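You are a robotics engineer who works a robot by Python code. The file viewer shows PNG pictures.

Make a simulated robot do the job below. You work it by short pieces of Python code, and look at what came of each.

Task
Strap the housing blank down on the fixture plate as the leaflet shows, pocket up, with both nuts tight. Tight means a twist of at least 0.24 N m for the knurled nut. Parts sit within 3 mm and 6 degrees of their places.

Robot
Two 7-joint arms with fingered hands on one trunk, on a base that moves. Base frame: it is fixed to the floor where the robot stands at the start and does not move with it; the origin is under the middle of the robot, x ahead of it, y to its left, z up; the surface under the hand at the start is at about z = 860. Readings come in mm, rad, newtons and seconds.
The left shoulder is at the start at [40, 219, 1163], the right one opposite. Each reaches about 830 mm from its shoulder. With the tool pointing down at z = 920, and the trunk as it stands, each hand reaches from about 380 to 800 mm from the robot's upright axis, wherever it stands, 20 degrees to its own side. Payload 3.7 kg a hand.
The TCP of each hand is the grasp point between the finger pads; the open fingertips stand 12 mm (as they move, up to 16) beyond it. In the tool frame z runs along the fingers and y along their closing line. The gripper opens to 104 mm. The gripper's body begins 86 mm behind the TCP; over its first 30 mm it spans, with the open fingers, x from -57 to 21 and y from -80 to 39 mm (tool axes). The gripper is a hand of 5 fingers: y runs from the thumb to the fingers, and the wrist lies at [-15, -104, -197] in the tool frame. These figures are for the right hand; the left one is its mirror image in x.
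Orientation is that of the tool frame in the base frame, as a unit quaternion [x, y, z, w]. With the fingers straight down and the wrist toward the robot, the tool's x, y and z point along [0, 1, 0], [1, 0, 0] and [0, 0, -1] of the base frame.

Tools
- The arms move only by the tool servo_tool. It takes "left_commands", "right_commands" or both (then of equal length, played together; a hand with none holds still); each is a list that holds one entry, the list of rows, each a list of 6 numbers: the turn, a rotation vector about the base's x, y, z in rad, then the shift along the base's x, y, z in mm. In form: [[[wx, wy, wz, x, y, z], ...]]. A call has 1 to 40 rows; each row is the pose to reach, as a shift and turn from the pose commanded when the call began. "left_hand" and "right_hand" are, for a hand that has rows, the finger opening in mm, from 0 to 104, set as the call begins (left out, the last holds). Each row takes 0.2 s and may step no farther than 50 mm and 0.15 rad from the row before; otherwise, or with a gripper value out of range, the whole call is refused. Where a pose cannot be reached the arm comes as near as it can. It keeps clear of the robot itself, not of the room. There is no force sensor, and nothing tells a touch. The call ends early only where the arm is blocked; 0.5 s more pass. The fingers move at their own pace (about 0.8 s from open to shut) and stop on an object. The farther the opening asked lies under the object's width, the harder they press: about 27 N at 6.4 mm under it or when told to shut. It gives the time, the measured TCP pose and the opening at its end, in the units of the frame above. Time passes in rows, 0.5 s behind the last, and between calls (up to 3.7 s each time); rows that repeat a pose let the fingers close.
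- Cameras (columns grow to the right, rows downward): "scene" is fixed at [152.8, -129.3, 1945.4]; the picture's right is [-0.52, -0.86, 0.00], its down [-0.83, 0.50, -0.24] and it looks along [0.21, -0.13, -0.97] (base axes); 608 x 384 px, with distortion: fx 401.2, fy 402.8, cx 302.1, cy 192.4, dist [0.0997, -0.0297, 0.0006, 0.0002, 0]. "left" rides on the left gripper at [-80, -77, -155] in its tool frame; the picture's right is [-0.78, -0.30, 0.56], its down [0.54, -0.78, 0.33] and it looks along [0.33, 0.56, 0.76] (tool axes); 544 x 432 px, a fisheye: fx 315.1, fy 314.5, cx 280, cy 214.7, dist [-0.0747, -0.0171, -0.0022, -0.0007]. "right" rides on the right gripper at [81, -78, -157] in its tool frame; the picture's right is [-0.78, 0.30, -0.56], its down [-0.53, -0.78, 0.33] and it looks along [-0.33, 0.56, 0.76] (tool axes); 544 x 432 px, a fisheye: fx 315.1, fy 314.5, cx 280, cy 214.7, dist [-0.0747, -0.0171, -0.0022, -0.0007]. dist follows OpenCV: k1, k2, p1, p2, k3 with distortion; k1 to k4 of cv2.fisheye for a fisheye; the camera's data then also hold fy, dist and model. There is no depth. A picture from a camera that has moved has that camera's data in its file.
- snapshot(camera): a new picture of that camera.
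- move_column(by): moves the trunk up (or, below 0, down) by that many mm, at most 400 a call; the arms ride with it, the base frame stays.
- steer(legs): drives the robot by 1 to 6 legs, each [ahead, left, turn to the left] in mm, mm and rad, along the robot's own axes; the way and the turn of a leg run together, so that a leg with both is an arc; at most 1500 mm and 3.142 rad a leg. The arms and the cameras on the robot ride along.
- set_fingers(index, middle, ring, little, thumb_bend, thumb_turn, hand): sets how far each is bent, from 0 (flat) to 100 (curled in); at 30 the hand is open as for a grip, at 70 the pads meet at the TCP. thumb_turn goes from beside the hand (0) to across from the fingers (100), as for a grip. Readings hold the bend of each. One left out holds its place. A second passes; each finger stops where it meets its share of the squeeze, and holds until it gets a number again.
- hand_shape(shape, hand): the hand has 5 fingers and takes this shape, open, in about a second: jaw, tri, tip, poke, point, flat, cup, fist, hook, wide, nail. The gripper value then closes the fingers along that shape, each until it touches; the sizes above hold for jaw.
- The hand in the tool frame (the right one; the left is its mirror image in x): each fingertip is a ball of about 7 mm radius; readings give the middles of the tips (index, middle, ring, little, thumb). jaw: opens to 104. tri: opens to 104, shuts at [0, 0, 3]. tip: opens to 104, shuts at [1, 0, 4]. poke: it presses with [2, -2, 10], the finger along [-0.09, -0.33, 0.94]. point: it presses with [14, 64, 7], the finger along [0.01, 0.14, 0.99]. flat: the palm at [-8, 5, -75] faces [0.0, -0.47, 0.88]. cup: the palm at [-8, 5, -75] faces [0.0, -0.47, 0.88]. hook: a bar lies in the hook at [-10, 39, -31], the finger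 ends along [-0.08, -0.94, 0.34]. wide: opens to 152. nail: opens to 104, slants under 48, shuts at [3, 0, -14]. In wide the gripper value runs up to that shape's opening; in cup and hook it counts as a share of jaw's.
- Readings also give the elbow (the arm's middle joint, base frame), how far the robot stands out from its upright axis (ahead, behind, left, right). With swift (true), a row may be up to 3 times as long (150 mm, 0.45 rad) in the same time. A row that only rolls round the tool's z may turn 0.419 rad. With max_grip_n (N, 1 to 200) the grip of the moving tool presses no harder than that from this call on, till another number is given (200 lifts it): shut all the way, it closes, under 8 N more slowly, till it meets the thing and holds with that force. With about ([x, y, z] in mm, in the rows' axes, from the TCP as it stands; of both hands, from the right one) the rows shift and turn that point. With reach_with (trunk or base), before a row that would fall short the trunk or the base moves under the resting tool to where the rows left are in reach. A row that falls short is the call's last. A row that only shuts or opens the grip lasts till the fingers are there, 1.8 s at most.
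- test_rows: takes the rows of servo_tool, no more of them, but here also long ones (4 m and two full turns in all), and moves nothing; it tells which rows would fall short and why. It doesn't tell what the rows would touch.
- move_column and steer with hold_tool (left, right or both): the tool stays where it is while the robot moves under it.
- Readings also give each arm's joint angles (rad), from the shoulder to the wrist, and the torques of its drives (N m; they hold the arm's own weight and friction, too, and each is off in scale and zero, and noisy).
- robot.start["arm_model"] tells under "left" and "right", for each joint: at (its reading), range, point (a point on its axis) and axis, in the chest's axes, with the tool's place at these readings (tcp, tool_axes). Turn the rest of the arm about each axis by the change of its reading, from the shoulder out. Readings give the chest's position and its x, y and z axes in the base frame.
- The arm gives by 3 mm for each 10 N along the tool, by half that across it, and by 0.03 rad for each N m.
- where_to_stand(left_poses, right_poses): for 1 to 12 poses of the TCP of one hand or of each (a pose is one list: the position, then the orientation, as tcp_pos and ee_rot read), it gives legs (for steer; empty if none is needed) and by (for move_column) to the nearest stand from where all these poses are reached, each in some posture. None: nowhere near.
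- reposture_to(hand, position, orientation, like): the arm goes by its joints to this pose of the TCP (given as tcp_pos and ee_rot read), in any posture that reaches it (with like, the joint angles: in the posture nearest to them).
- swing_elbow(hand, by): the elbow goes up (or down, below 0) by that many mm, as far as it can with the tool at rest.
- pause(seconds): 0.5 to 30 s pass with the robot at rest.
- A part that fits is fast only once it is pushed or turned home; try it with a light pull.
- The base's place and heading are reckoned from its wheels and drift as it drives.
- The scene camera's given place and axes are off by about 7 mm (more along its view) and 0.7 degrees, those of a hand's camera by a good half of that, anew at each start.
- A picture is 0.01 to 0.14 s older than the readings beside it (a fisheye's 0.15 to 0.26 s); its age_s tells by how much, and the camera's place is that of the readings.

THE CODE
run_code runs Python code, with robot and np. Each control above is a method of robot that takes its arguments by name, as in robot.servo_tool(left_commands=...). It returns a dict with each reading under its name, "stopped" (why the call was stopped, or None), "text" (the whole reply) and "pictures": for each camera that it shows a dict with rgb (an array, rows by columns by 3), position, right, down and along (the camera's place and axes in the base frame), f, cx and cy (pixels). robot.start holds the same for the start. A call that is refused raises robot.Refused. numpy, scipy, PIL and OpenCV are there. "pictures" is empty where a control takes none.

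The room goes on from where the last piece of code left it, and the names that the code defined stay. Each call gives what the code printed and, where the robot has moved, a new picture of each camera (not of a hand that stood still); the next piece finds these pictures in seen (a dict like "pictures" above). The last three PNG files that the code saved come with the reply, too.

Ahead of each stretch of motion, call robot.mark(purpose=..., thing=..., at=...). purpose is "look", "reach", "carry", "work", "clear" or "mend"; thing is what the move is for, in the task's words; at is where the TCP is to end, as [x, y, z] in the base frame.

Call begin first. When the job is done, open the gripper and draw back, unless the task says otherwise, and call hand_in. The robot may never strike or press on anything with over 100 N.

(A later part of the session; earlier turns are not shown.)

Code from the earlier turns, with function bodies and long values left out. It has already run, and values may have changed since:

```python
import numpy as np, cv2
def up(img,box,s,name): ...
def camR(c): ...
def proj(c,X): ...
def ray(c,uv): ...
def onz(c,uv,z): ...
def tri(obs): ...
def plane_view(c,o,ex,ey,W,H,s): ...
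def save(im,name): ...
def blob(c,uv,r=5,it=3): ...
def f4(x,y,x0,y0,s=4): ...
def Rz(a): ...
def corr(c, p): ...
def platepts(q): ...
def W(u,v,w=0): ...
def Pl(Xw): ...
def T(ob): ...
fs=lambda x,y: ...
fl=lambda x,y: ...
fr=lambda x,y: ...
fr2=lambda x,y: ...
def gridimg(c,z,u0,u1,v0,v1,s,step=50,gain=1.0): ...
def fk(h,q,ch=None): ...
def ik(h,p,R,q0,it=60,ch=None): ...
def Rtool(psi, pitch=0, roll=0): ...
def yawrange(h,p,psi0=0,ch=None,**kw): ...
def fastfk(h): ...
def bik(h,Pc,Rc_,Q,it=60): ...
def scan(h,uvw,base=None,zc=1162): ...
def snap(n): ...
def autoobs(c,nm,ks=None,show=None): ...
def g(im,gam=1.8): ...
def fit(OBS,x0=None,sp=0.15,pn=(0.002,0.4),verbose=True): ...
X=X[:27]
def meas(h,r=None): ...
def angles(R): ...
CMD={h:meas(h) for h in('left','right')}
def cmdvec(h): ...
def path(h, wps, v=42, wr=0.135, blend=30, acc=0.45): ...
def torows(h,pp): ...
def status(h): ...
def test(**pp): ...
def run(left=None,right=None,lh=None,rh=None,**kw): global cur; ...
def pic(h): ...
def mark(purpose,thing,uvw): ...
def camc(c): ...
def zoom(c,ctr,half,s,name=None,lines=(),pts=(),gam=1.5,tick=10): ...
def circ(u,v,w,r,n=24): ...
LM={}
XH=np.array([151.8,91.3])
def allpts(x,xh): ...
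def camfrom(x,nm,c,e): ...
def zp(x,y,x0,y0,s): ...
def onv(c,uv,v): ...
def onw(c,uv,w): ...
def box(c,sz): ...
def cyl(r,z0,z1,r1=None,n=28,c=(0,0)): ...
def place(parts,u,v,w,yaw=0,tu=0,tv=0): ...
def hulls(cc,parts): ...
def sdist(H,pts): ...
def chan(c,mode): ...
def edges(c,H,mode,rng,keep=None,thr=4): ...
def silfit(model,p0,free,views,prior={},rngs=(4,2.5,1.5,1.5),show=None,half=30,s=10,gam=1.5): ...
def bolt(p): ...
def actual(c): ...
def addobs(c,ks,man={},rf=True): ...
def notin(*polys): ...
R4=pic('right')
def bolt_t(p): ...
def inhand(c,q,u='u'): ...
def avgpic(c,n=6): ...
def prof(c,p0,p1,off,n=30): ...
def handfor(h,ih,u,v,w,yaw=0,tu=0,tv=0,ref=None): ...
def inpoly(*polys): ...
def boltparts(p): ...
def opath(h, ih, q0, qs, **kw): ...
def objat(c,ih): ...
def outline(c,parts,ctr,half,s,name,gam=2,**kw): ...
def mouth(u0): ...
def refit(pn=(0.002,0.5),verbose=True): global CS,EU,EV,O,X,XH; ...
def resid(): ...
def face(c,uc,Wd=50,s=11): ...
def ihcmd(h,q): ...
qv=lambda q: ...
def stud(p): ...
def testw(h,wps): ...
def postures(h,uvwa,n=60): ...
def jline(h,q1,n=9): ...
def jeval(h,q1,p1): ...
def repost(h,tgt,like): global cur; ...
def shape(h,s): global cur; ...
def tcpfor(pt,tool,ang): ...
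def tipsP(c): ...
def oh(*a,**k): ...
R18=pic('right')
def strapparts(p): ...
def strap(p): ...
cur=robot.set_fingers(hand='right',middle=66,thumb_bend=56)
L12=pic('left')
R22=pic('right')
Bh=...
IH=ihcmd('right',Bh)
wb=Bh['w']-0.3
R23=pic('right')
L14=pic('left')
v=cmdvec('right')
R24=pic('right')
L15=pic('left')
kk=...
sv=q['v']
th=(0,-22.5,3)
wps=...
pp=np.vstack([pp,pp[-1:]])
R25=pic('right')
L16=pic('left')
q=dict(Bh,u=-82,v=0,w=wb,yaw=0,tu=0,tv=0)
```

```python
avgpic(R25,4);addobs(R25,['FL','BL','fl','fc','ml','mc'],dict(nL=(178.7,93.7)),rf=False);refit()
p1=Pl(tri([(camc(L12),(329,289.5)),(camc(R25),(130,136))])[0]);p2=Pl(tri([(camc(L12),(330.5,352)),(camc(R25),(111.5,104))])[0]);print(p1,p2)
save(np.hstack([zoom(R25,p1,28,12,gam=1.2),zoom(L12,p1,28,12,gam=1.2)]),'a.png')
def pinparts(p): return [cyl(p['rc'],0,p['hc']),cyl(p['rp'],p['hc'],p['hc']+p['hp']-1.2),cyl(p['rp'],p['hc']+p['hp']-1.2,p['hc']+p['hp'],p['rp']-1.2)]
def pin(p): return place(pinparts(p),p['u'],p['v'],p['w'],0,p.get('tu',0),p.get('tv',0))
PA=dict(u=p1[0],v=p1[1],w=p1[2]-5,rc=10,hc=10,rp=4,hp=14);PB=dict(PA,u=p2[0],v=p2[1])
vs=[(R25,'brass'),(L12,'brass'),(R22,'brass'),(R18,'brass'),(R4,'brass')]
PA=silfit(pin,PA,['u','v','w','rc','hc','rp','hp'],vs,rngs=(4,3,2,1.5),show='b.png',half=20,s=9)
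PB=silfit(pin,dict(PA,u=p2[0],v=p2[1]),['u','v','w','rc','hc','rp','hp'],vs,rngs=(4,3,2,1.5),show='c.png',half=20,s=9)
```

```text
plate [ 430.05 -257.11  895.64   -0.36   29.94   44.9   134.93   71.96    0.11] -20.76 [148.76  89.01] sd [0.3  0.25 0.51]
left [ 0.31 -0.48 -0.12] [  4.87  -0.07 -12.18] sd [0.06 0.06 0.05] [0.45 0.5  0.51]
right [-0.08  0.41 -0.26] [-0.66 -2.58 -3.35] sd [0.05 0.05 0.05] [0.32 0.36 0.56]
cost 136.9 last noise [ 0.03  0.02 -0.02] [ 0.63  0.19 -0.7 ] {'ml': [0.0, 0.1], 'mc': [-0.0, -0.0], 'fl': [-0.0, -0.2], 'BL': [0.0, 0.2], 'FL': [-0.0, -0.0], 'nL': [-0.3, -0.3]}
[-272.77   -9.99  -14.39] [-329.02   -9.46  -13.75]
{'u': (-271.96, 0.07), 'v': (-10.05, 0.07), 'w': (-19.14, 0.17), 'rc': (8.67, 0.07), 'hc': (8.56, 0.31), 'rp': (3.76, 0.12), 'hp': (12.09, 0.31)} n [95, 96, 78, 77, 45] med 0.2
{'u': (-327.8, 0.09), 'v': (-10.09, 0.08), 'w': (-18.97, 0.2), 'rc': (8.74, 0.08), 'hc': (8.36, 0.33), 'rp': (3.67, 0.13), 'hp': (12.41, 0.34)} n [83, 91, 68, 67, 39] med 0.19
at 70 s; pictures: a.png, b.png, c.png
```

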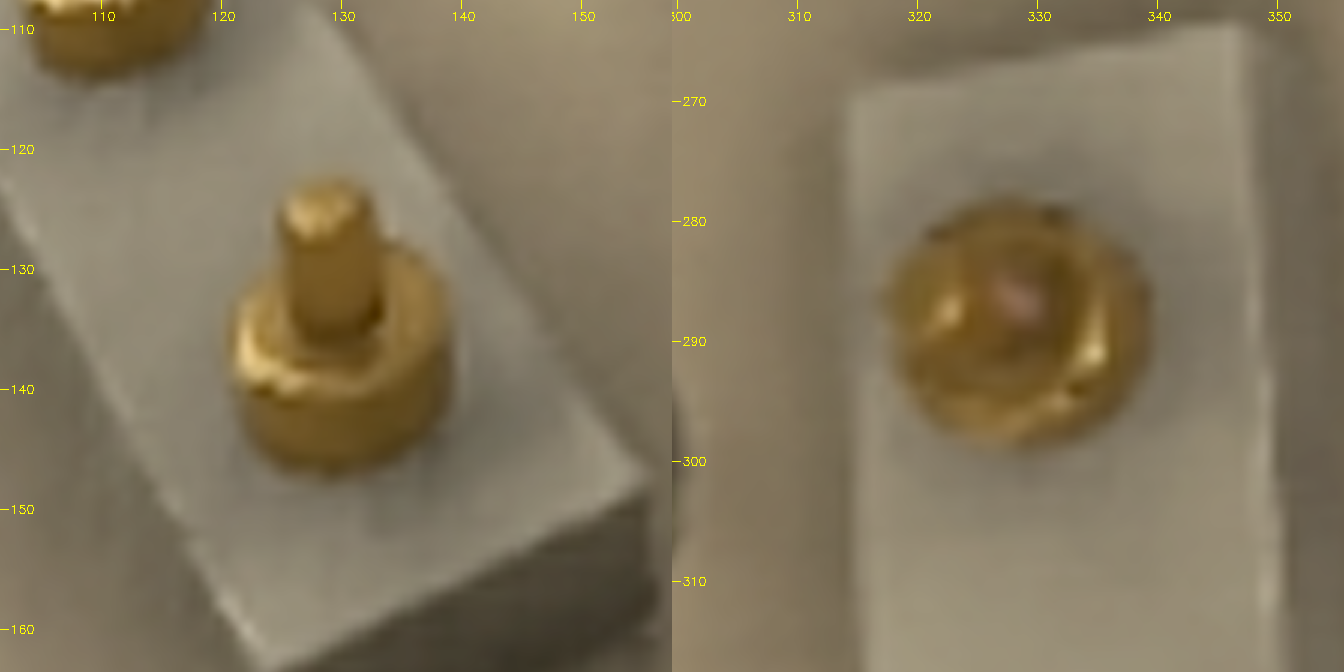

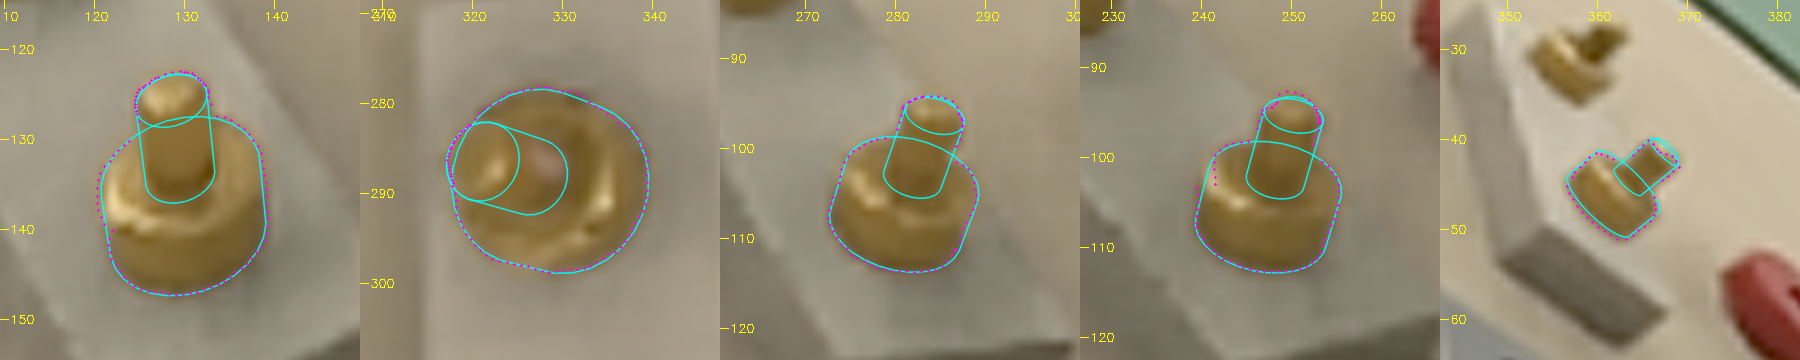

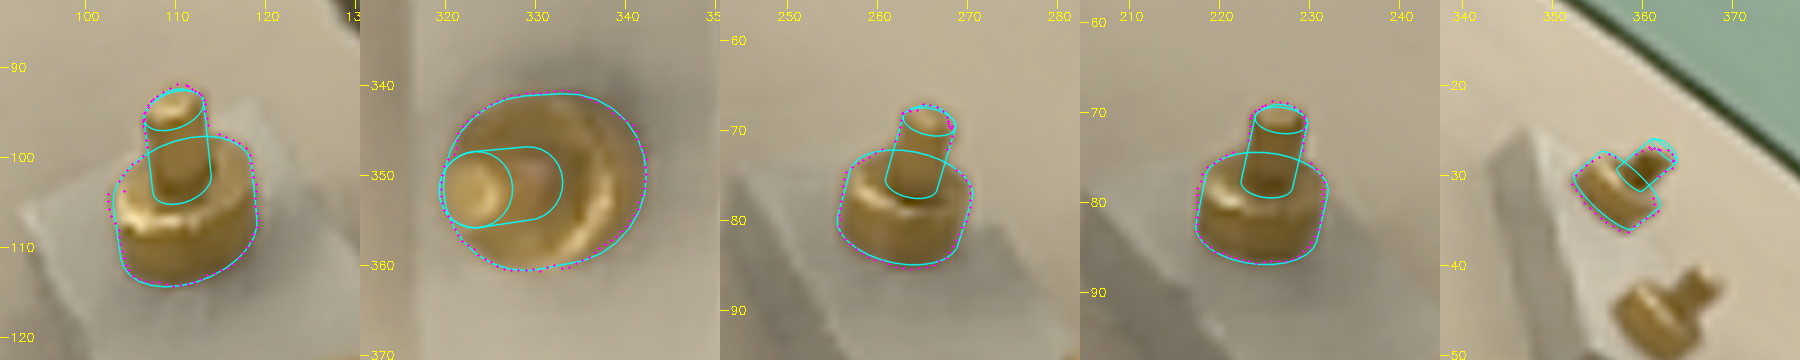

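```python
def tail(pp,n=1): return np.vstack([pp]+[pp[-1:]]*n)
v=cmdvec('right')
pr=path('right',[dict(p=v+[2,-4,8,0,0,0],v=12),dict(p=v+[2,-4,78,0,0,0],v=24),(155,-62,88,78,0,0),(158,-64,60,78,0,0)],v=38,blend=18);test(right=pr)
angL=(-35,-3,0);pinT=(0,2.6,3.4)
tg=tcpfor((PA['u'],PA['v'],-20+6.7+2.5),pinT,angL);print(tg)
testw('left',[tg,tg+[0,0,90,0,0,0],tcpfor((-30,0,95),pinT,angL),tcpfor((-30,0,7),pinT,angL),tcpfor((30,0,95),pinT,angL),tcpfor((30,0,7),pinT,angL)])
mark('reach','locating pin',tg)
shape('left','tri')
pl_=tail(path('left',[dict(p=tg+[0,0,35,0,0,0],v=20),dict(p=tg,v=11)],wr=0.11,blend=12))
run(left=pl_,right=pr,lh=36);print(cur['left_fingertips'])
L17=pic('left');R26=pic('right');avgpic(L17,3);avgpic(R26,3)
outline(L17,pin(PA),(280,270),60,8,'a.png',gam=1.4,pts=tipsP(L17))
save(np.hstack([zoom(c,(272,216),(272,216),2,pts=[Pl(p) for p in allpts(X,XH).values()]+[Pl(p) for p in LM.values()],tick=50) for c in(L17,R26)]),'b.png')
```

```text
every row is in reach
right fingertips at the last pose, as now bent (base frame): [[326.0, -364.0, 952.0], [320.0, -390.0, 1003.0], [332.0, -402.0, 1011.0], [340.0, -408.0, 1017.0], [302.0, -402.0, 953.0]]
[-273.55  -12.33   -7.54  -35.     -3.      0.  ]
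['left hand would fall short: row 3, 4, 5, 6 (row 3: the arm would meet the other arm; short by 7.0 mm and 0.0 rad; the last pose is in reach with the trunk moved by -250.0 mm; with reach_with the robot looks for a place from which the rows are in reach)']
[[-7.8, 58.2, 2.7], [8.9, 58.2, 4.2], [25.2, -7.9, -51.6], [37.4, -8.2, -58.4], [0.3, -58.8, 2.9]] [31.0, 30.0, 93.0, 93.0, 34.0, 98.0] 97.1
t 74.8 rows 13 stopped None
["left joints allow a turn about the tool's z of: [3.491, -2.269]", "right joints allow a turn about the tool's z of: [2.967, -2.793]"]
left at [-275.28  -12.96   -6.14] [-35.17  -2.87  -0.4 ] err [-1.73 -0.63  1.4 ] [-0.33 -0.26 -0.17] gap 37.1 elbow [-576. -282.  239.] q [1.314, 1.246, -1.583, 2.164, 1.054, -0.757, 0.485]
right at [157.73 -64.33  58.16] [78.02 -0.05  0.25] err [-0.27 -0.33 -1.84] [-0.24  0.1   0.02] gap 30.1 elbow [ 418. -289.  135.] q [0.618, 0.995, -0.403, 2.051, 1.651, -1.501, -0.595]
[[-7.5, 24.3, 3.6], [8.8, 24.5, 3.6], [25.3, -6.9, -54.6], [35.9, -7.6, -60.8], [0.8, -26.1, 2.8]]
a.png [220 210] 8
at 75 s; pictures: scene, right, left, a.png
```

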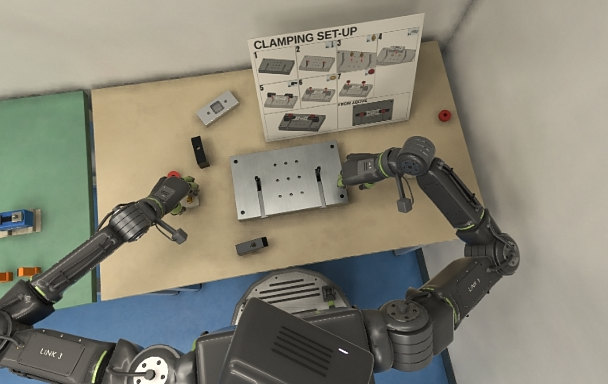

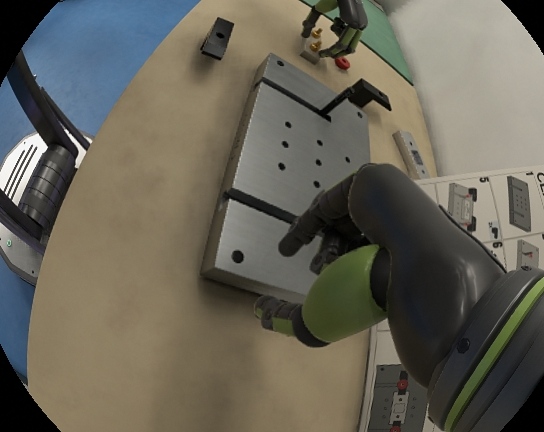

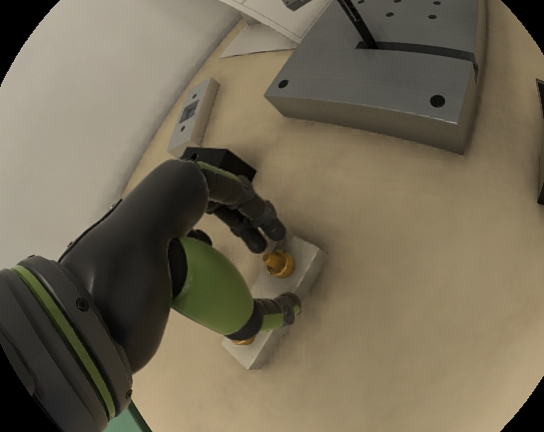

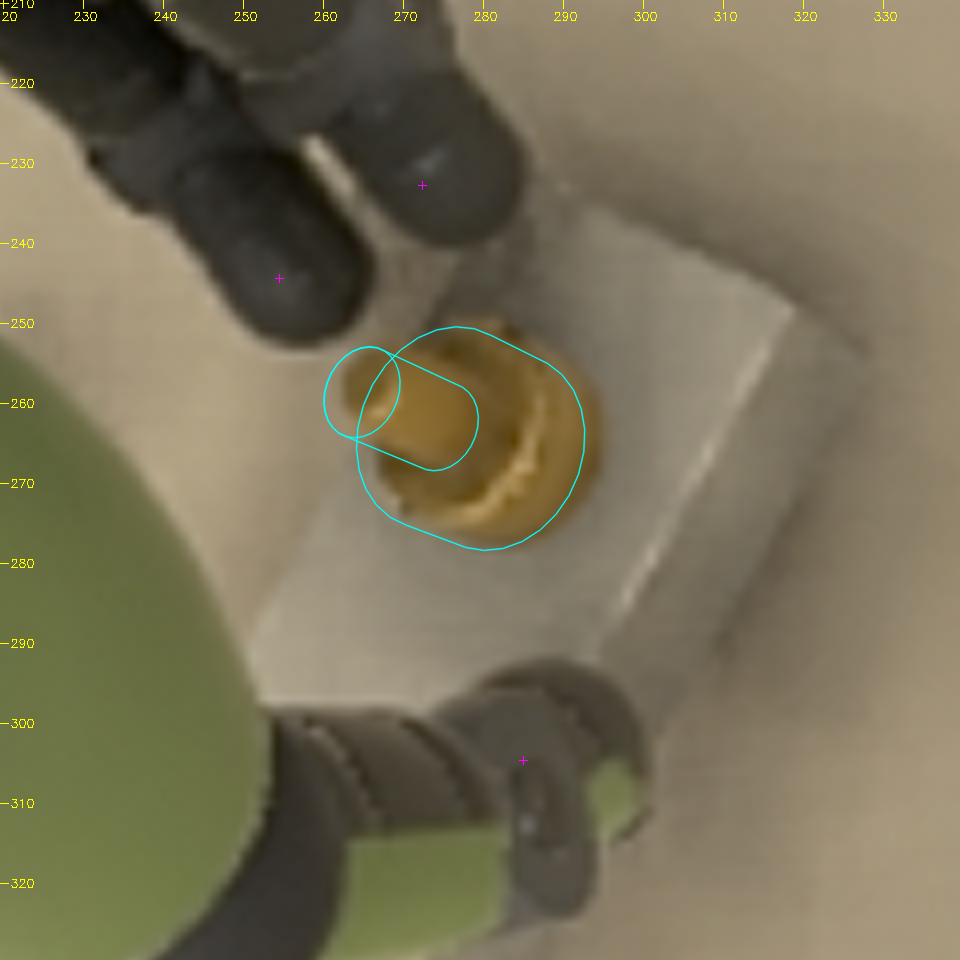

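```python
addobs(R26,['FR','FL','BL','fl','fc','fr','ml','mc','bl'],rf=False)
addobs(L17,['FL','BL','fl','ml'])
def tipz(c,uv,z):
    i={'left':15,'right':21}[c['name']];cc=corr(c,X[i:i+6]);d=c['Rt'].T@ray(cc,uv);o=c['Rt'].T@(cc['position']-c['tcp']);return o+d*(z-o[2])/d[2]
print([tipz(L17,uv,z) for uv,z in(((275.7,230.8),4),((256.8,243.8),4),((289,303),3))])
q=silfit(pin,PA,['u','v'],[(L17,'brass')],rngs=(4,2,1.5));print(inhand(L17,q)[0])
q=silfit(pin,PA,['u','v','w'],[(L17,'brass'),(R25,'brass'),(L12,'brass'),(R22,'brass')],rngs=(3,2,1.5));print(inhand(L17,q)[0])
p,R=actual(L17);print(Pl(p)-Pl(CMD['left'][0]))
hc=[Pl(tri([(camc(L17),zp(793,310,220,210,8)),(camc(R25),zp(262,640,102,108,12)),(camc(L12),zp(565,25,300,261,12))])[0])];print(hc)
zoom(R26,(325,45),36,14,'a.png',gam=1.3,pts=tipsP(L17))
```

```text
plate [ 429.97 -257.17  895.76   -0.36   29.93   44.89  134.86   71.93    0.1 ] -20.75 [148.71  88.98] sd [0.3  0.24 0.51]
left [ 0.31 -0.51 -0.11] [  4.66  -0.21 -12.09] sd [0.06 0.06 0.05] [0.44 0.47 0.5 ]
right [-0.07  0.4  -0.26] [-0.65 -2.59 -3.48] sd [0.05 0.05 0.05] [0.32 0.36 0.55]
cost 164.5 last noise [-0.06  0.04  0.02] [0.89 0.24 0.19] {'ml': [0.1, -0.0], 'fl': [0.0, -0.1], 'BL': [-0.0, 0.1], 'FL': [-0.1, 0.1]}
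[array([-10.09,  24.53,   4.  ]), array([ 7.12, 24.21,  4.  ]), array([ -2.06, -26.16,   3.  ])]
{'u': (-271.47, 0.06), 'v': (-10.5, 0.08)} n [140] med 0.2
[-2.59  3.22 13.26]
{'u': (-271.64, 0.05), 'v': (-10.18, 0.08), 'w': (-19.23, 0.11)} n [140, 95, 95, 78] med 0.2
[-2.26  3.38 13.36]
[-2.27  0.12  1.59]
[array([-250.61,  -27.47,  -17.8 ])]
a.png x0,y0,s 289 9 14
at 75 s; pictures: a.png
```

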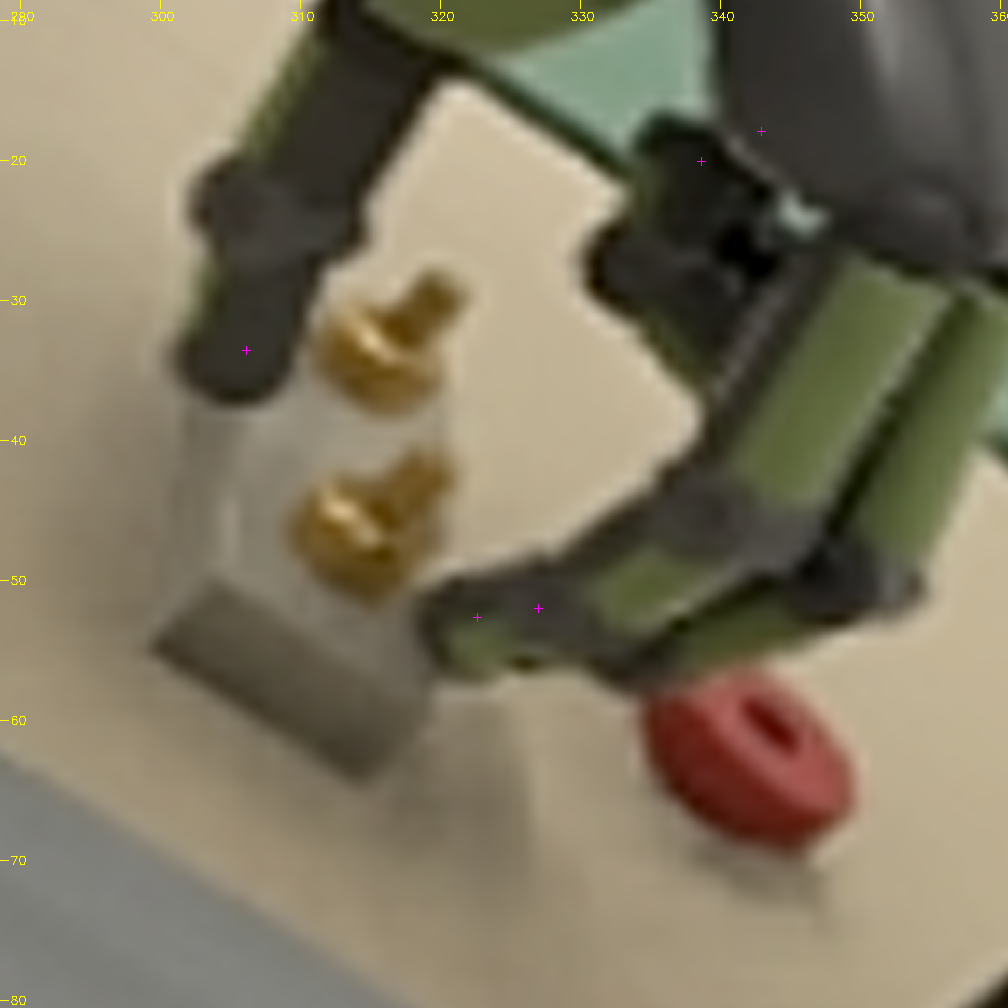

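```python
PA.update(u=q['u'],v=q['v'],w=q['w'])
v=cmdvec('left');v[:3]+=[1.4,0.9,-2.9]
run(left=[v],lh=28)
run(left=[v,v],lh=0,max_grip_n=6);print(cur['left_fingertips'],cur['left_bend'])
L18=pic('left');R27=pic('right');avgpic(L18,3);addobs(L18,['FL','BL','fl','ml'])
save(np.hstack([outline(L18,pin(PA),(278,268),42,11,None,gam=1.5,pts=tipsP(L18)),zoom(R27,(318,45),21,22,gam=1.3,pts=tipsP(L18))]),'a.png')
p,R=actual(L18);print(Pl(p)-Pl(CMD['left'][0]),inhand(L18,PA)[0])
```

```text
t 75.5 rows 1 stopped None
["left joints allow a turn about the tool's z of: [3.491, -2.269]"]
left at [-274.08  -12.92   -9.26] [-34.92  -2.76  -0.37] err [-1.83 -1.57  1.3 ] [-0.41 -0.17  0.08] gap 28.6 elbow [-575. -281.  238.] q [1.306, 1.241, -1.587, 2.161, 1.045, -0.756, 0.492]
t 76.6 rows 2 stopped None
["left joints allow a turn about the tool's z of: [3.491, -2.269]"]
left at [-273.11  -11.81   -8.46] [-35.18  -2.87  -0.4 ] err [-0.86 -0.46  2.1 ] [-0.33 -0.26 -0.17] gap 20.5 elbow [-575. -281.  238.] q [1.307, 1.241, -1.585, 2.161, 1.044, -0.754, 0.492]
[[-8.3, 13.4, 4.2], [9.1, 18.7, 4.0], [24.2, -6.3, -56.2], [36.6, -7.8, -62.7], [0.2, -20.5, 3.6]] [65.0, 61.0, 95.0, 97.0, 61.0, 100.0]
plate [ 430.03 -257.2   895.73   -0.36   29.94   44.89  134.86   71.92    0.1 ] -20.76 [148.72  88.98] sd [0.29 0.24 0.51]
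left [ 0.29 -0.52 -0.11] [  4.55  -0.04 -12.07] sd [0.06 0.06 0.05] [0.42 0.45 0.5 ]
right [-0.06  0.4  -0.26] [-0.63 -2.58 -3.43] sd [0.05 0.05 0.05] [0.32 0.36 0.55]
cost 166.3 last noise [-0.06 -0.   -0.05] [-0.02  0.58  0.22] {'ml': [0.1, -0.1], 'fl': [0.0, -0.0], 'BL': [-0.1, 0.1], 'FL': [-0.0, 0.0]}
[-1.4  -0.69  2.32] [-0.42  2.19 11.15]
at 79 s; pictures: scene, left, a.png
```

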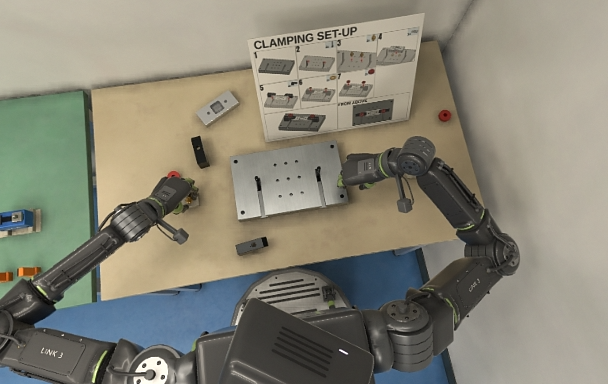

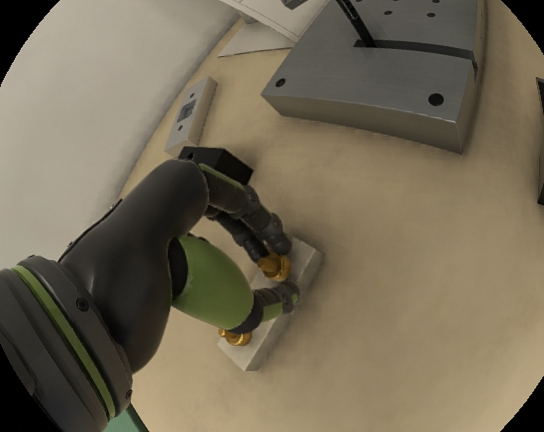

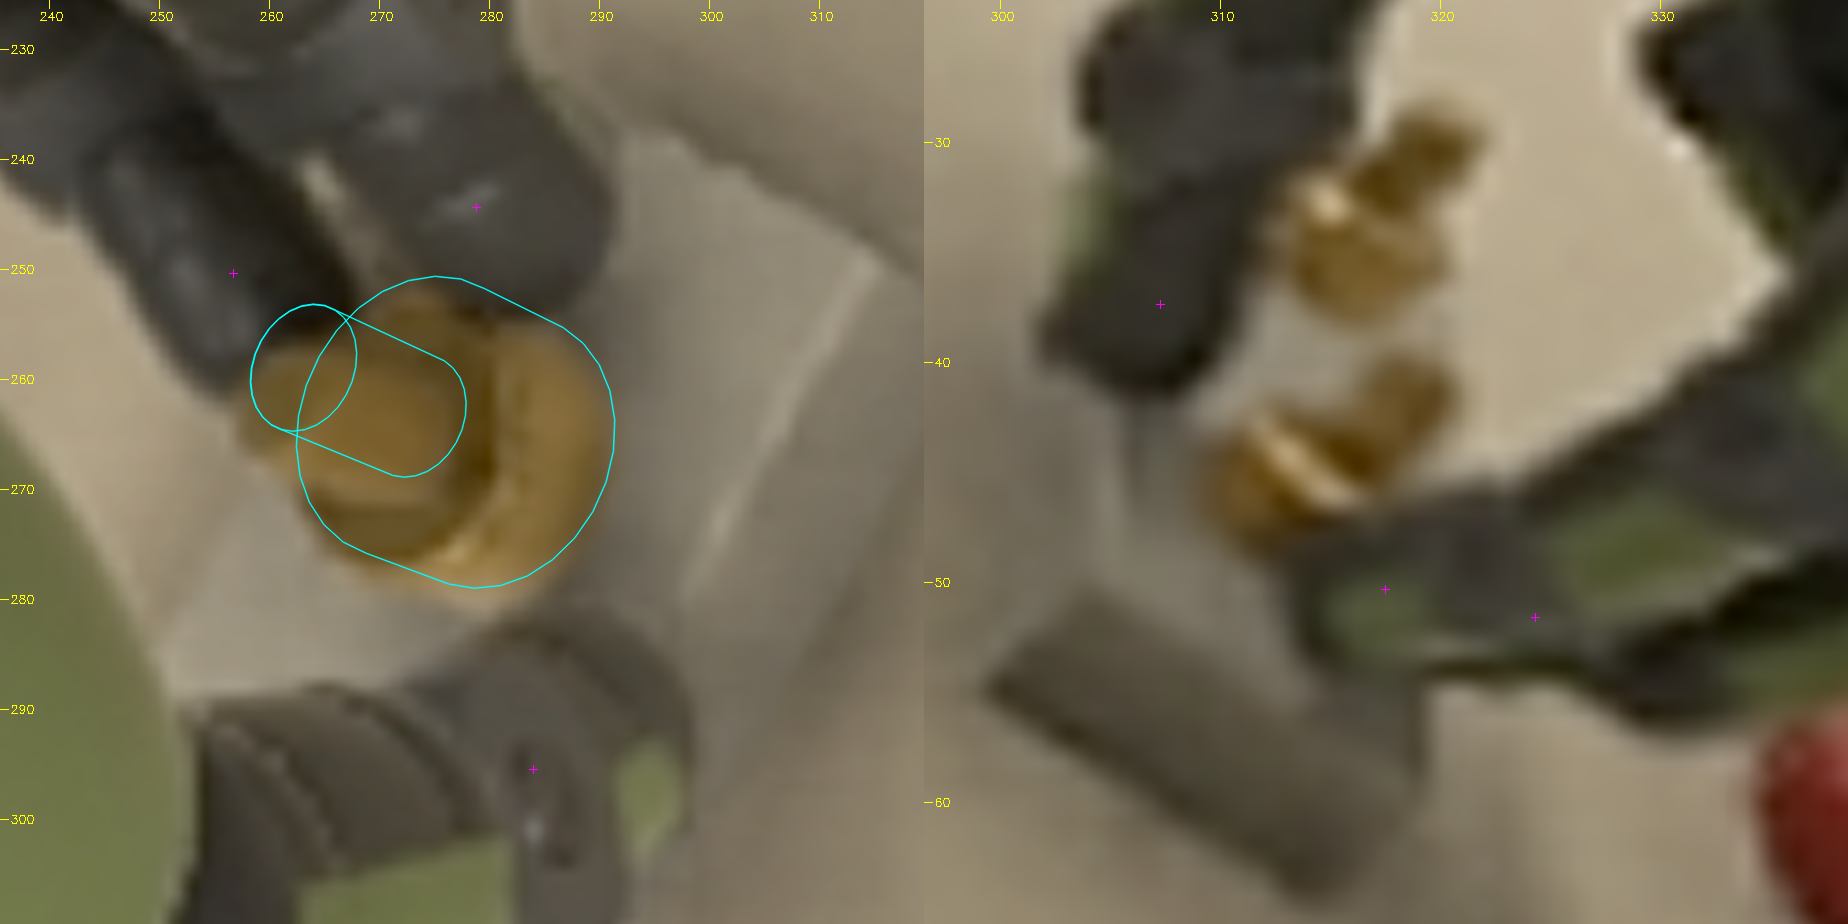

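```python
L19=pic('left');R28=pic('right');avgpic(L19,3);avgpic(R28,3);print(L19['position'],L18['position'])
r_=robot.test_rows(left_commands=[[[0,0,0,0,0,0]]]);print(r_['text'])
p,R=CMD['left'];print([R.T@(np.array(t)-p) for t in r_['left fingertips at the last pose, as now bent (base frame)']])
save(np.hstack([outline(L19,pin(PA),(278,268),42,11,None,gam=1.5),zoom(R28,(318,45),21,22,gam=1.3)]),'a.png')
```

```text
[ 402.8   27.9 1038. ] [ 402.7   28.1 1038.2]
every row is in reach
left fingertips at the last pose, as now bent (base frame): [[516.0, -13.0, 884.0], [533.0, -6.0, 884.0], [533.0, 23.0, 952.0], [542.0, 31.0, 957.0], [505.0, 17.0, 883.0]]
[array([-7.97, 11.95,  1.83]), array([10.02, 15.72,  2.02]), array([ 26.34,  -4.66, -67.14]), array([ 38.28,  -5.94, -72.21]), array([ -0.19, -19.05,   1.2 ])]
at 84 s; pictures: scene, a.png
```

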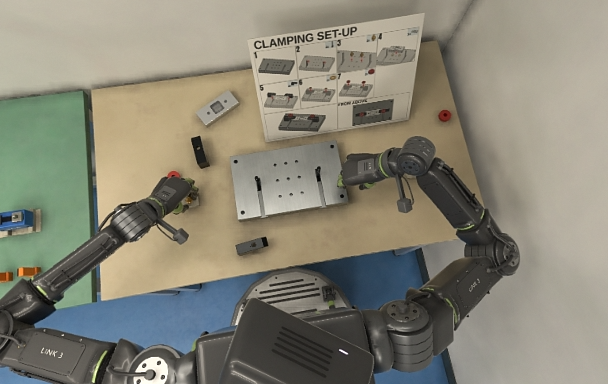

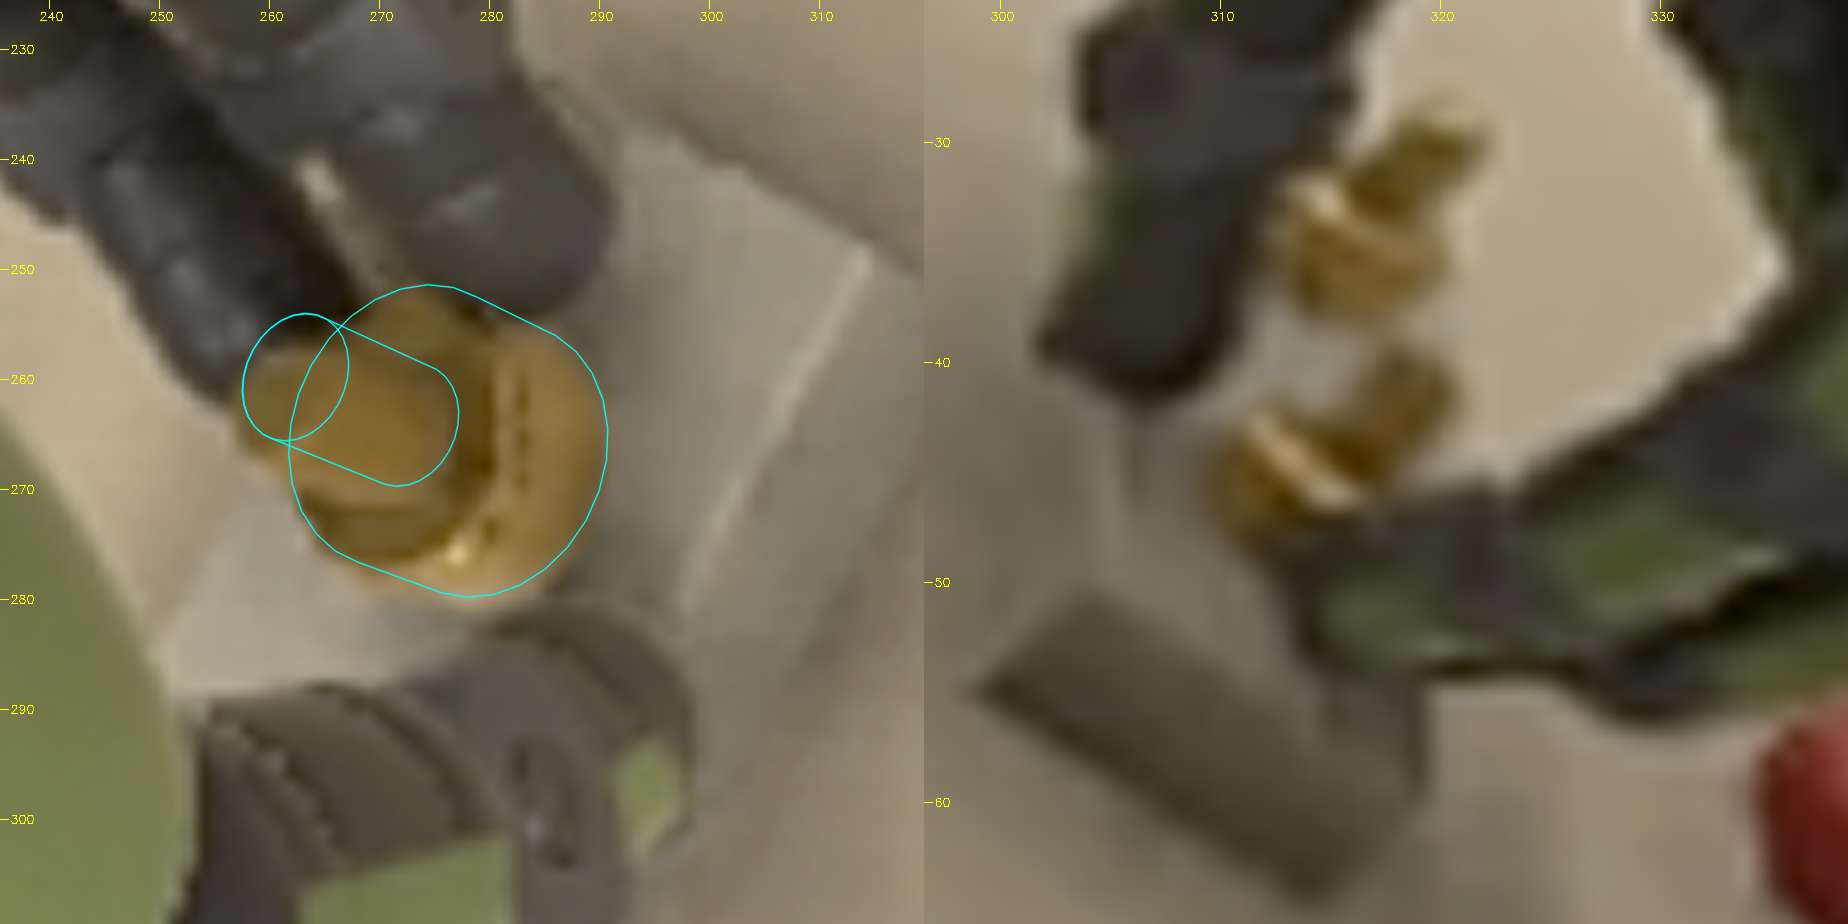

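```python
v=cmdvec('left');v[2]+=0.9
run(left=[v,v],lh=0,max_grip_n=11);print(cur['left_fingertips'],cur['left_bend'])
L20=pic('left');R29=pic('right')
save(np.hstack([outline(L20,pin(PA),(278,268),42,11,None,gam=1.5,pts=tipsP(L20)),zoom(R29,(318,45),21,22,gam=1.3,pts=tipsP(L20))]),'a.png')
```

```text
t 86.5 rows 2 stopped None
["left joints allow a turn about the tool's z of: [3.491, -2.269]"]
left at [-271.7   -13.95   -8.53] [-35.06  -2.62  -0.45] err [ 0.55 -2.49  1.1 ] [-0.57 -0.15 -0.07] gap 18.7 elbow [-577. -279.  239.] q [1.307, 1.239, -1.585, 2.162, 1.045, -0.759, 0.496]
[[-9.1, 11.4, 2.9], [9.0, 14.5, 2.6], [25.2, -4.7, -66.2], [36.9, -5.4, -71.7], [-2.5, -16.3, 2.7]] [68.0, 66.0, 100.0, 100.0, 62.0, 100.0]
at 88 s; pictures: scene, a.png
```

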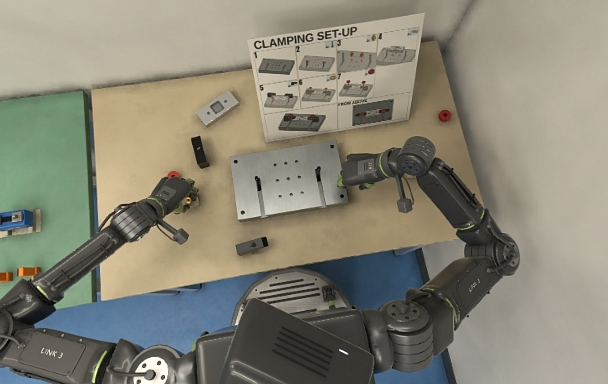

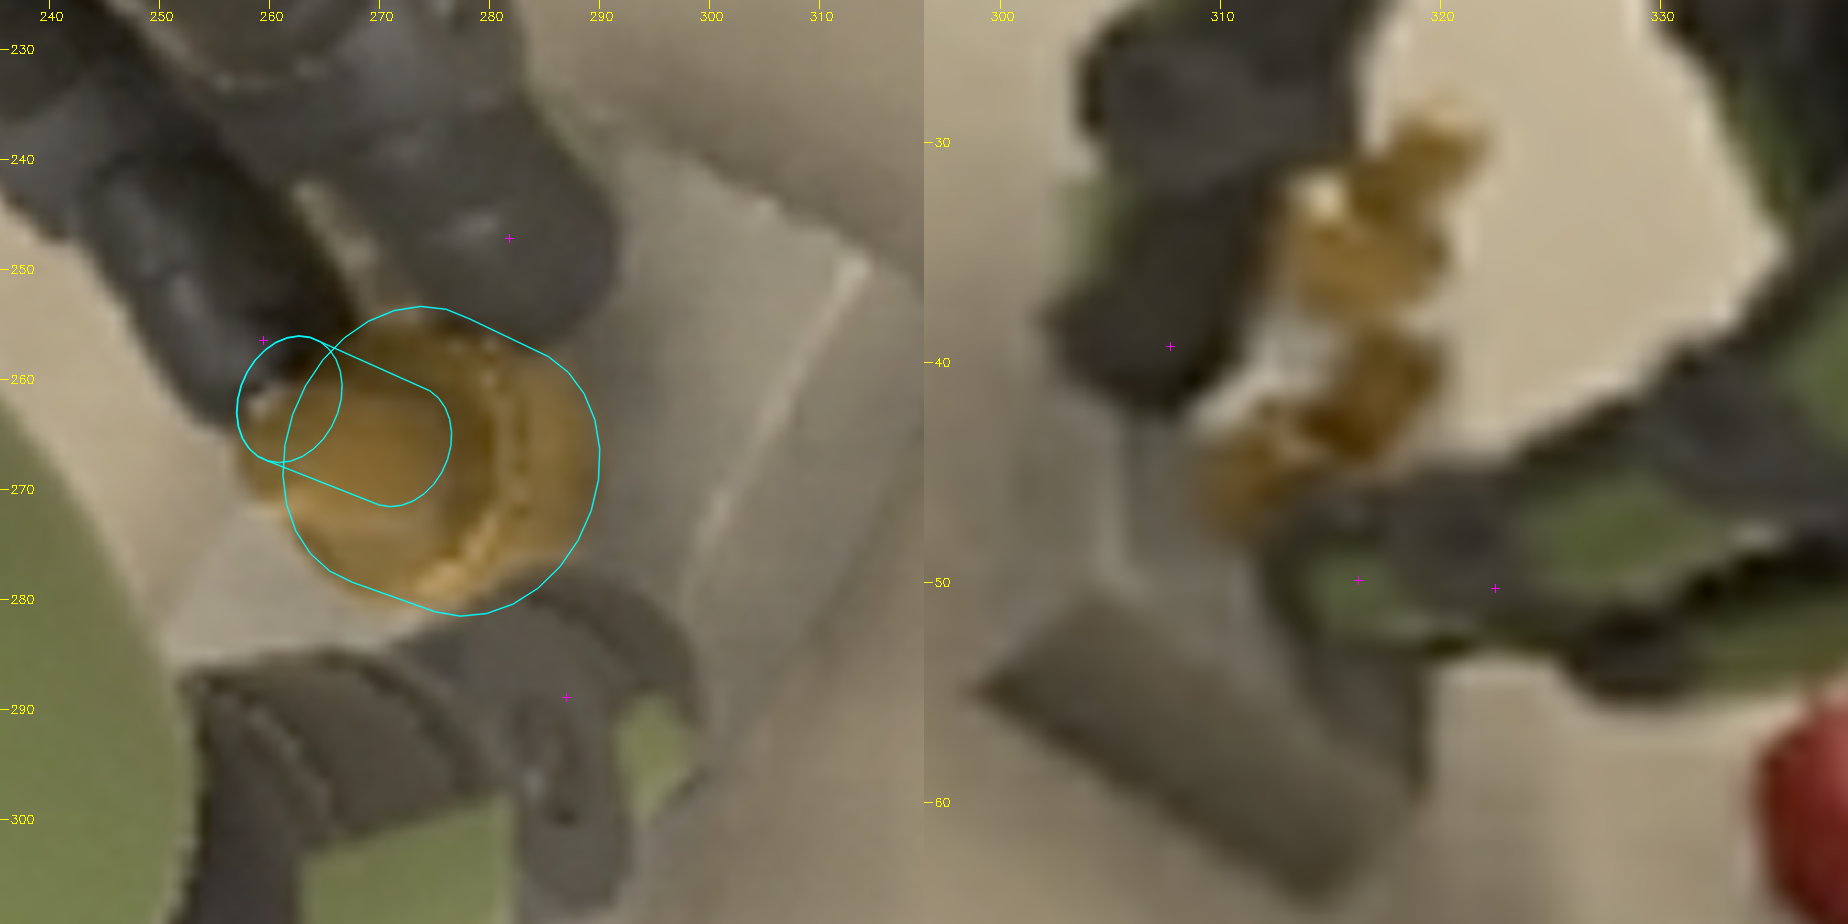

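```python
v=cmdvec('left')
mark('carry','locating pin',(-30,0,11))
run(left=[v+[0,0,d,0,0,0] for d in(0.7,2,5,10,16,21,23,23)],lh=0,max_grip_n=8);print(cur['left_fingertips'],cur['left_bend'])
L21=pic('left');R30=pic('right')
q=dict(PA,w=PA['w']+23)
save(np.hstack([outline(L21,pin(q),(278,268),42,11,None,gam=1.5,pts=tipsP(L21)),outline(R30,pin(q),(q['u'],q['v'],q['w']),21,22,None,gam=1.3,pts=tipsP(L21))]),'a.png')
```

```text
t 89.9 rows 8 stopped None
["left joints allow a turn about the tool's z of: [3.491, -2.269]"]
left at [-273.26  -11.54   14.67] [-35.17  -2.91  -0.29] err [-1.01 -0.09  1.3 ] [-0.24 -0.18 -0.17] gap 11.4 elbow [-574. -284.  242.] q [1.353, 1.251, -1.552, 2.182, 1.115, -0.806, 0.468]
[[-7.3, 9.3, 4.2], [9.6, 13.6, 2.8], [25.2, -4.7, -66.2], [36.9, -5.4, -71.7], [-1.0, -14.6, 2.6]] [69.0, 66.0, 100.0, 100.0, 65.0, 100.0]
at 90 s; pictures: scene, left, a.png
```

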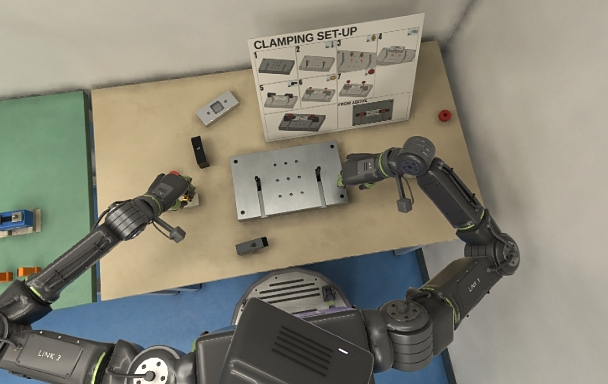

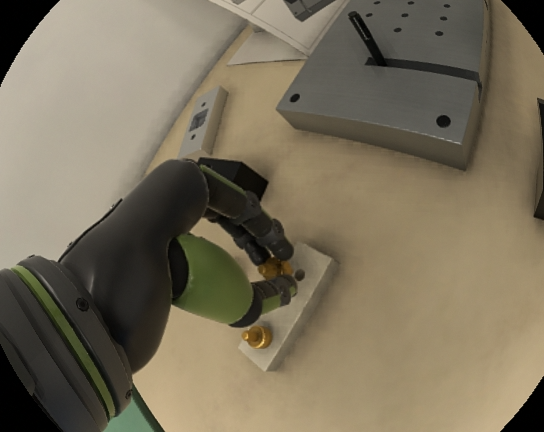

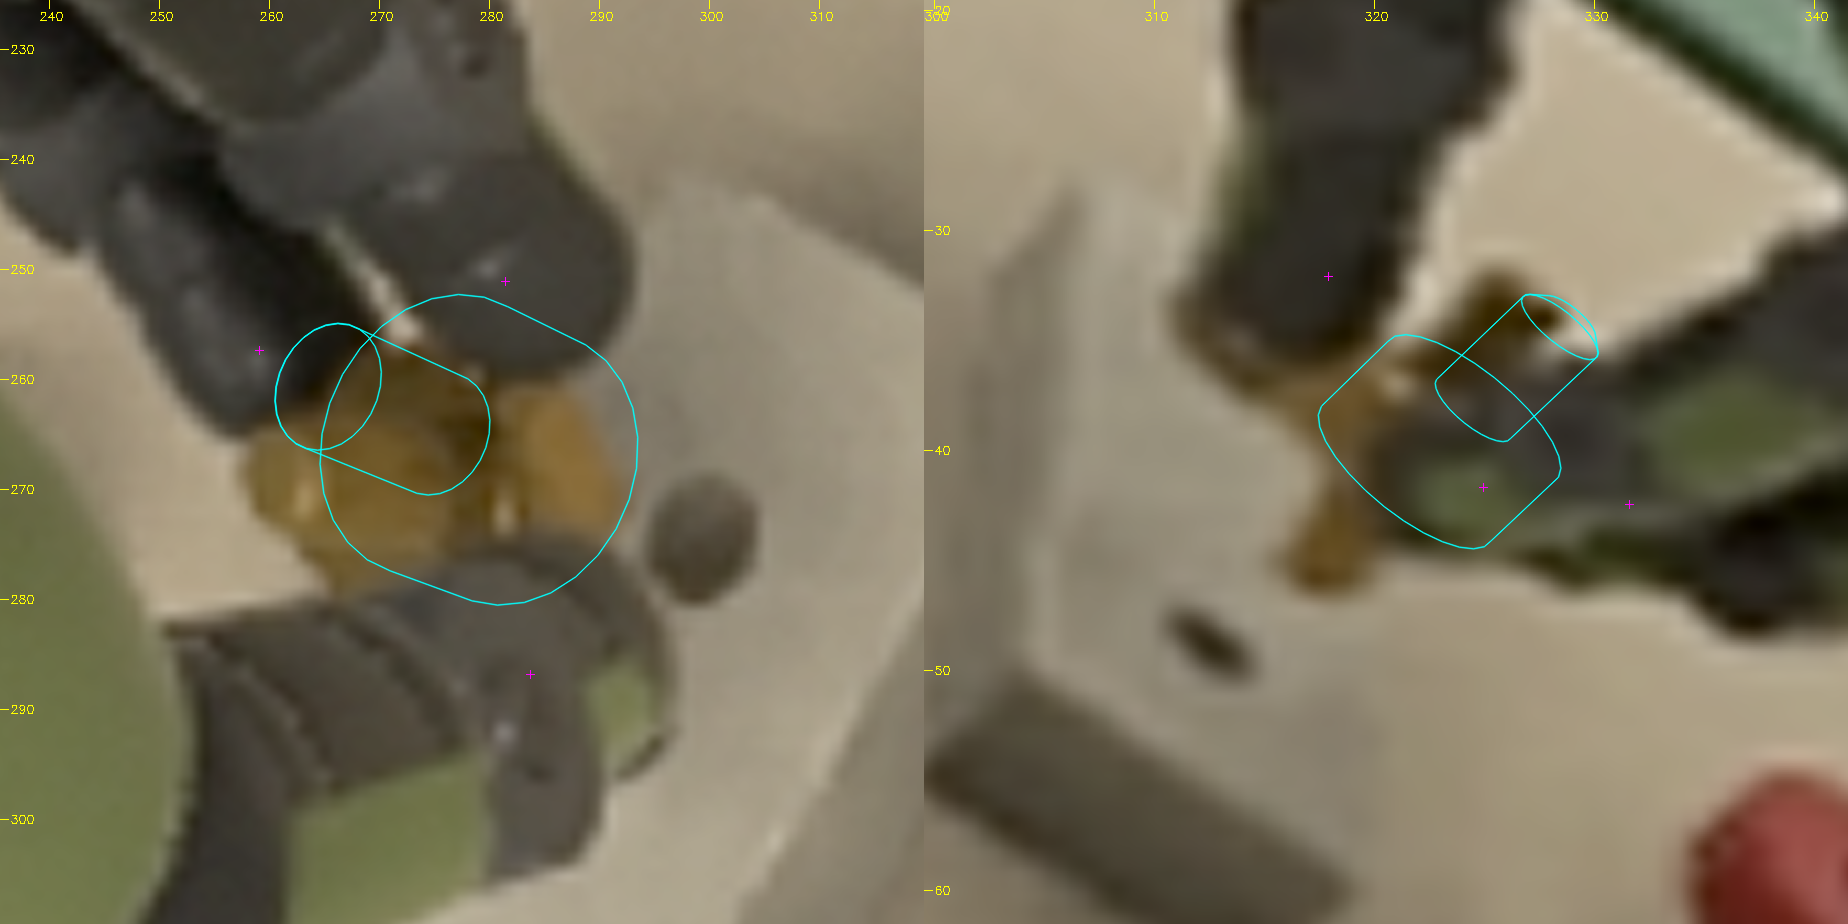

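```python
avgpic(L21,3);avgpic(R30,5)
addobs(R30,['FR','FL','BL','fl','fc','fr','ml','mc','bl'],rf=False);addobs(L21,['FL','BL','fl','ml','mc','bl'])
def pinparts(p):
    rc,hc,rp,hp,ls=p['rc'],p['hc'],p['rp'],p['hp'],p.get('ls',13)
    return [np.r_[cyl(rc-0.7,0,0.7,rc),cyl(rc,hc-0.7,hc,rc-0.7)],np.r_[cyl(rp,hc,hc+hp-1.2),cyl(rp,hc+hp-1.2,hc+hp,rp-1.2)],np.r_[cyl(rp,-ls+1.2,0),cyl(rp-1.2,-ls,-ls+1.2,rp)]]
def pintop(p): return pin(p)[:2]
PA.update(rc=8.9,hc=9.5,hp=12,rp=3.75,w=-19.7,ls=13)
PA=silfit(pintop,PA,['u','v','w','rc','hc','hp'],[(L17,'brass'),(R25,'brass'),(L12,'brass'),(R22,'brass'),(R18,'brass')],rngs=(2,1.5))
PB=silfit(pintop,dict(PA,u=PB['u'],v=PB['v']),['u','v'],[(L21,'brass'),(R25,'brass'),(L12,'brass'),(R22,'brass'),(R18,'brass')],rngs=(2,1.5))
save(np.hstack([zoom(L21,(276,268),24,19,gam=1.5,tick=5),zoom(R30,(321,39),14,32,gam=1.3,tick=5)[:896]][0:1]),'b.png')
kp=inpoly([(255,266),(259,264),(262,275),(266,279),(262,281),(255,274)],[(285,260),(290,260),(294,272),(289,272)])
kr=inpoly([(313,42),(320,42),(322,49),(313,49)],[(321,34),(325,29),(331,33),(327,36),(324,34)])
q=dict(PA,u=-271.5,v=-10.5,w=3,tu=8,tv=-8)
Ph=silfit(pin,q,['u','v','w','tu','tv','ls'],[(L21,'brass',kp),(R30,'brass',kr)],prior=dict(ls=2,w=1.5),rngs=(4,3,2,1.5),show='a.png',half=22,s=20,gam=1.4)
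print(inhand(L21,Ph))
```

```text
plate [ 430.07 -257.18  895.75   -0.36   29.92   44.88  134.84   71.93    0.11] -20.77 [148.7   88.97] sd [0.29 0.24 0.51]
left [ 0.28 -0.51 -0.11] [  4.58   0.08 -11.99] sd [0.05 0.06 0.05] [0.42 0.43 0.49]
right [-0.04  0.4  -0.27] [-0.59 -2.72 -3.44] sd [0.05 0.05 0.05] [0.31 0.35 0.55]
cost 238.5 last noise [ 0.02 -0.01  0.01] [-0.14  0.63 -0.94] {'bl': [-2.6, -0.3], 'ml': [0.2, -0.0], 'mc': [0.1, 0.1], 'fl': [-0.0, 0.0], 'BL': [0.3, 0.1], 'FL': [-0.0, 0.1]}
{'u': (-271.66, 0.06), 'v': (-10.19, 0.08), 'w': (-19.82, 0.16), 'rc': (8.67, 0.06), 'hc': (9.78, 0.29), 'hp': (11.52, 0.26)} n [116, 83, 84, 70, 70] med 0.2
{'u': (-327.89, 0.06), 'v': (-9.94, 0.06)} n [102, 74, 85, 64, 63] med 0.19
{'u': (-269.81, 1.66), 'v': (-10.23, 0.76), 'w': (2.54, 1.41), 'tu': (8.38, 2.82), 'tv': (-3.3, 9.68), 'ls': (12.12, 1.38)} n [2, 25] med 0.15
(array([-2.17,  3.12, 11.35]), array([[-0.82,  0.57, -0.04],
       [ 0.57,  0.81, -0.1 ],
       [-0.02, -0.11, -0.99]]))
at 90 s; pictures: b.png, a.png
```

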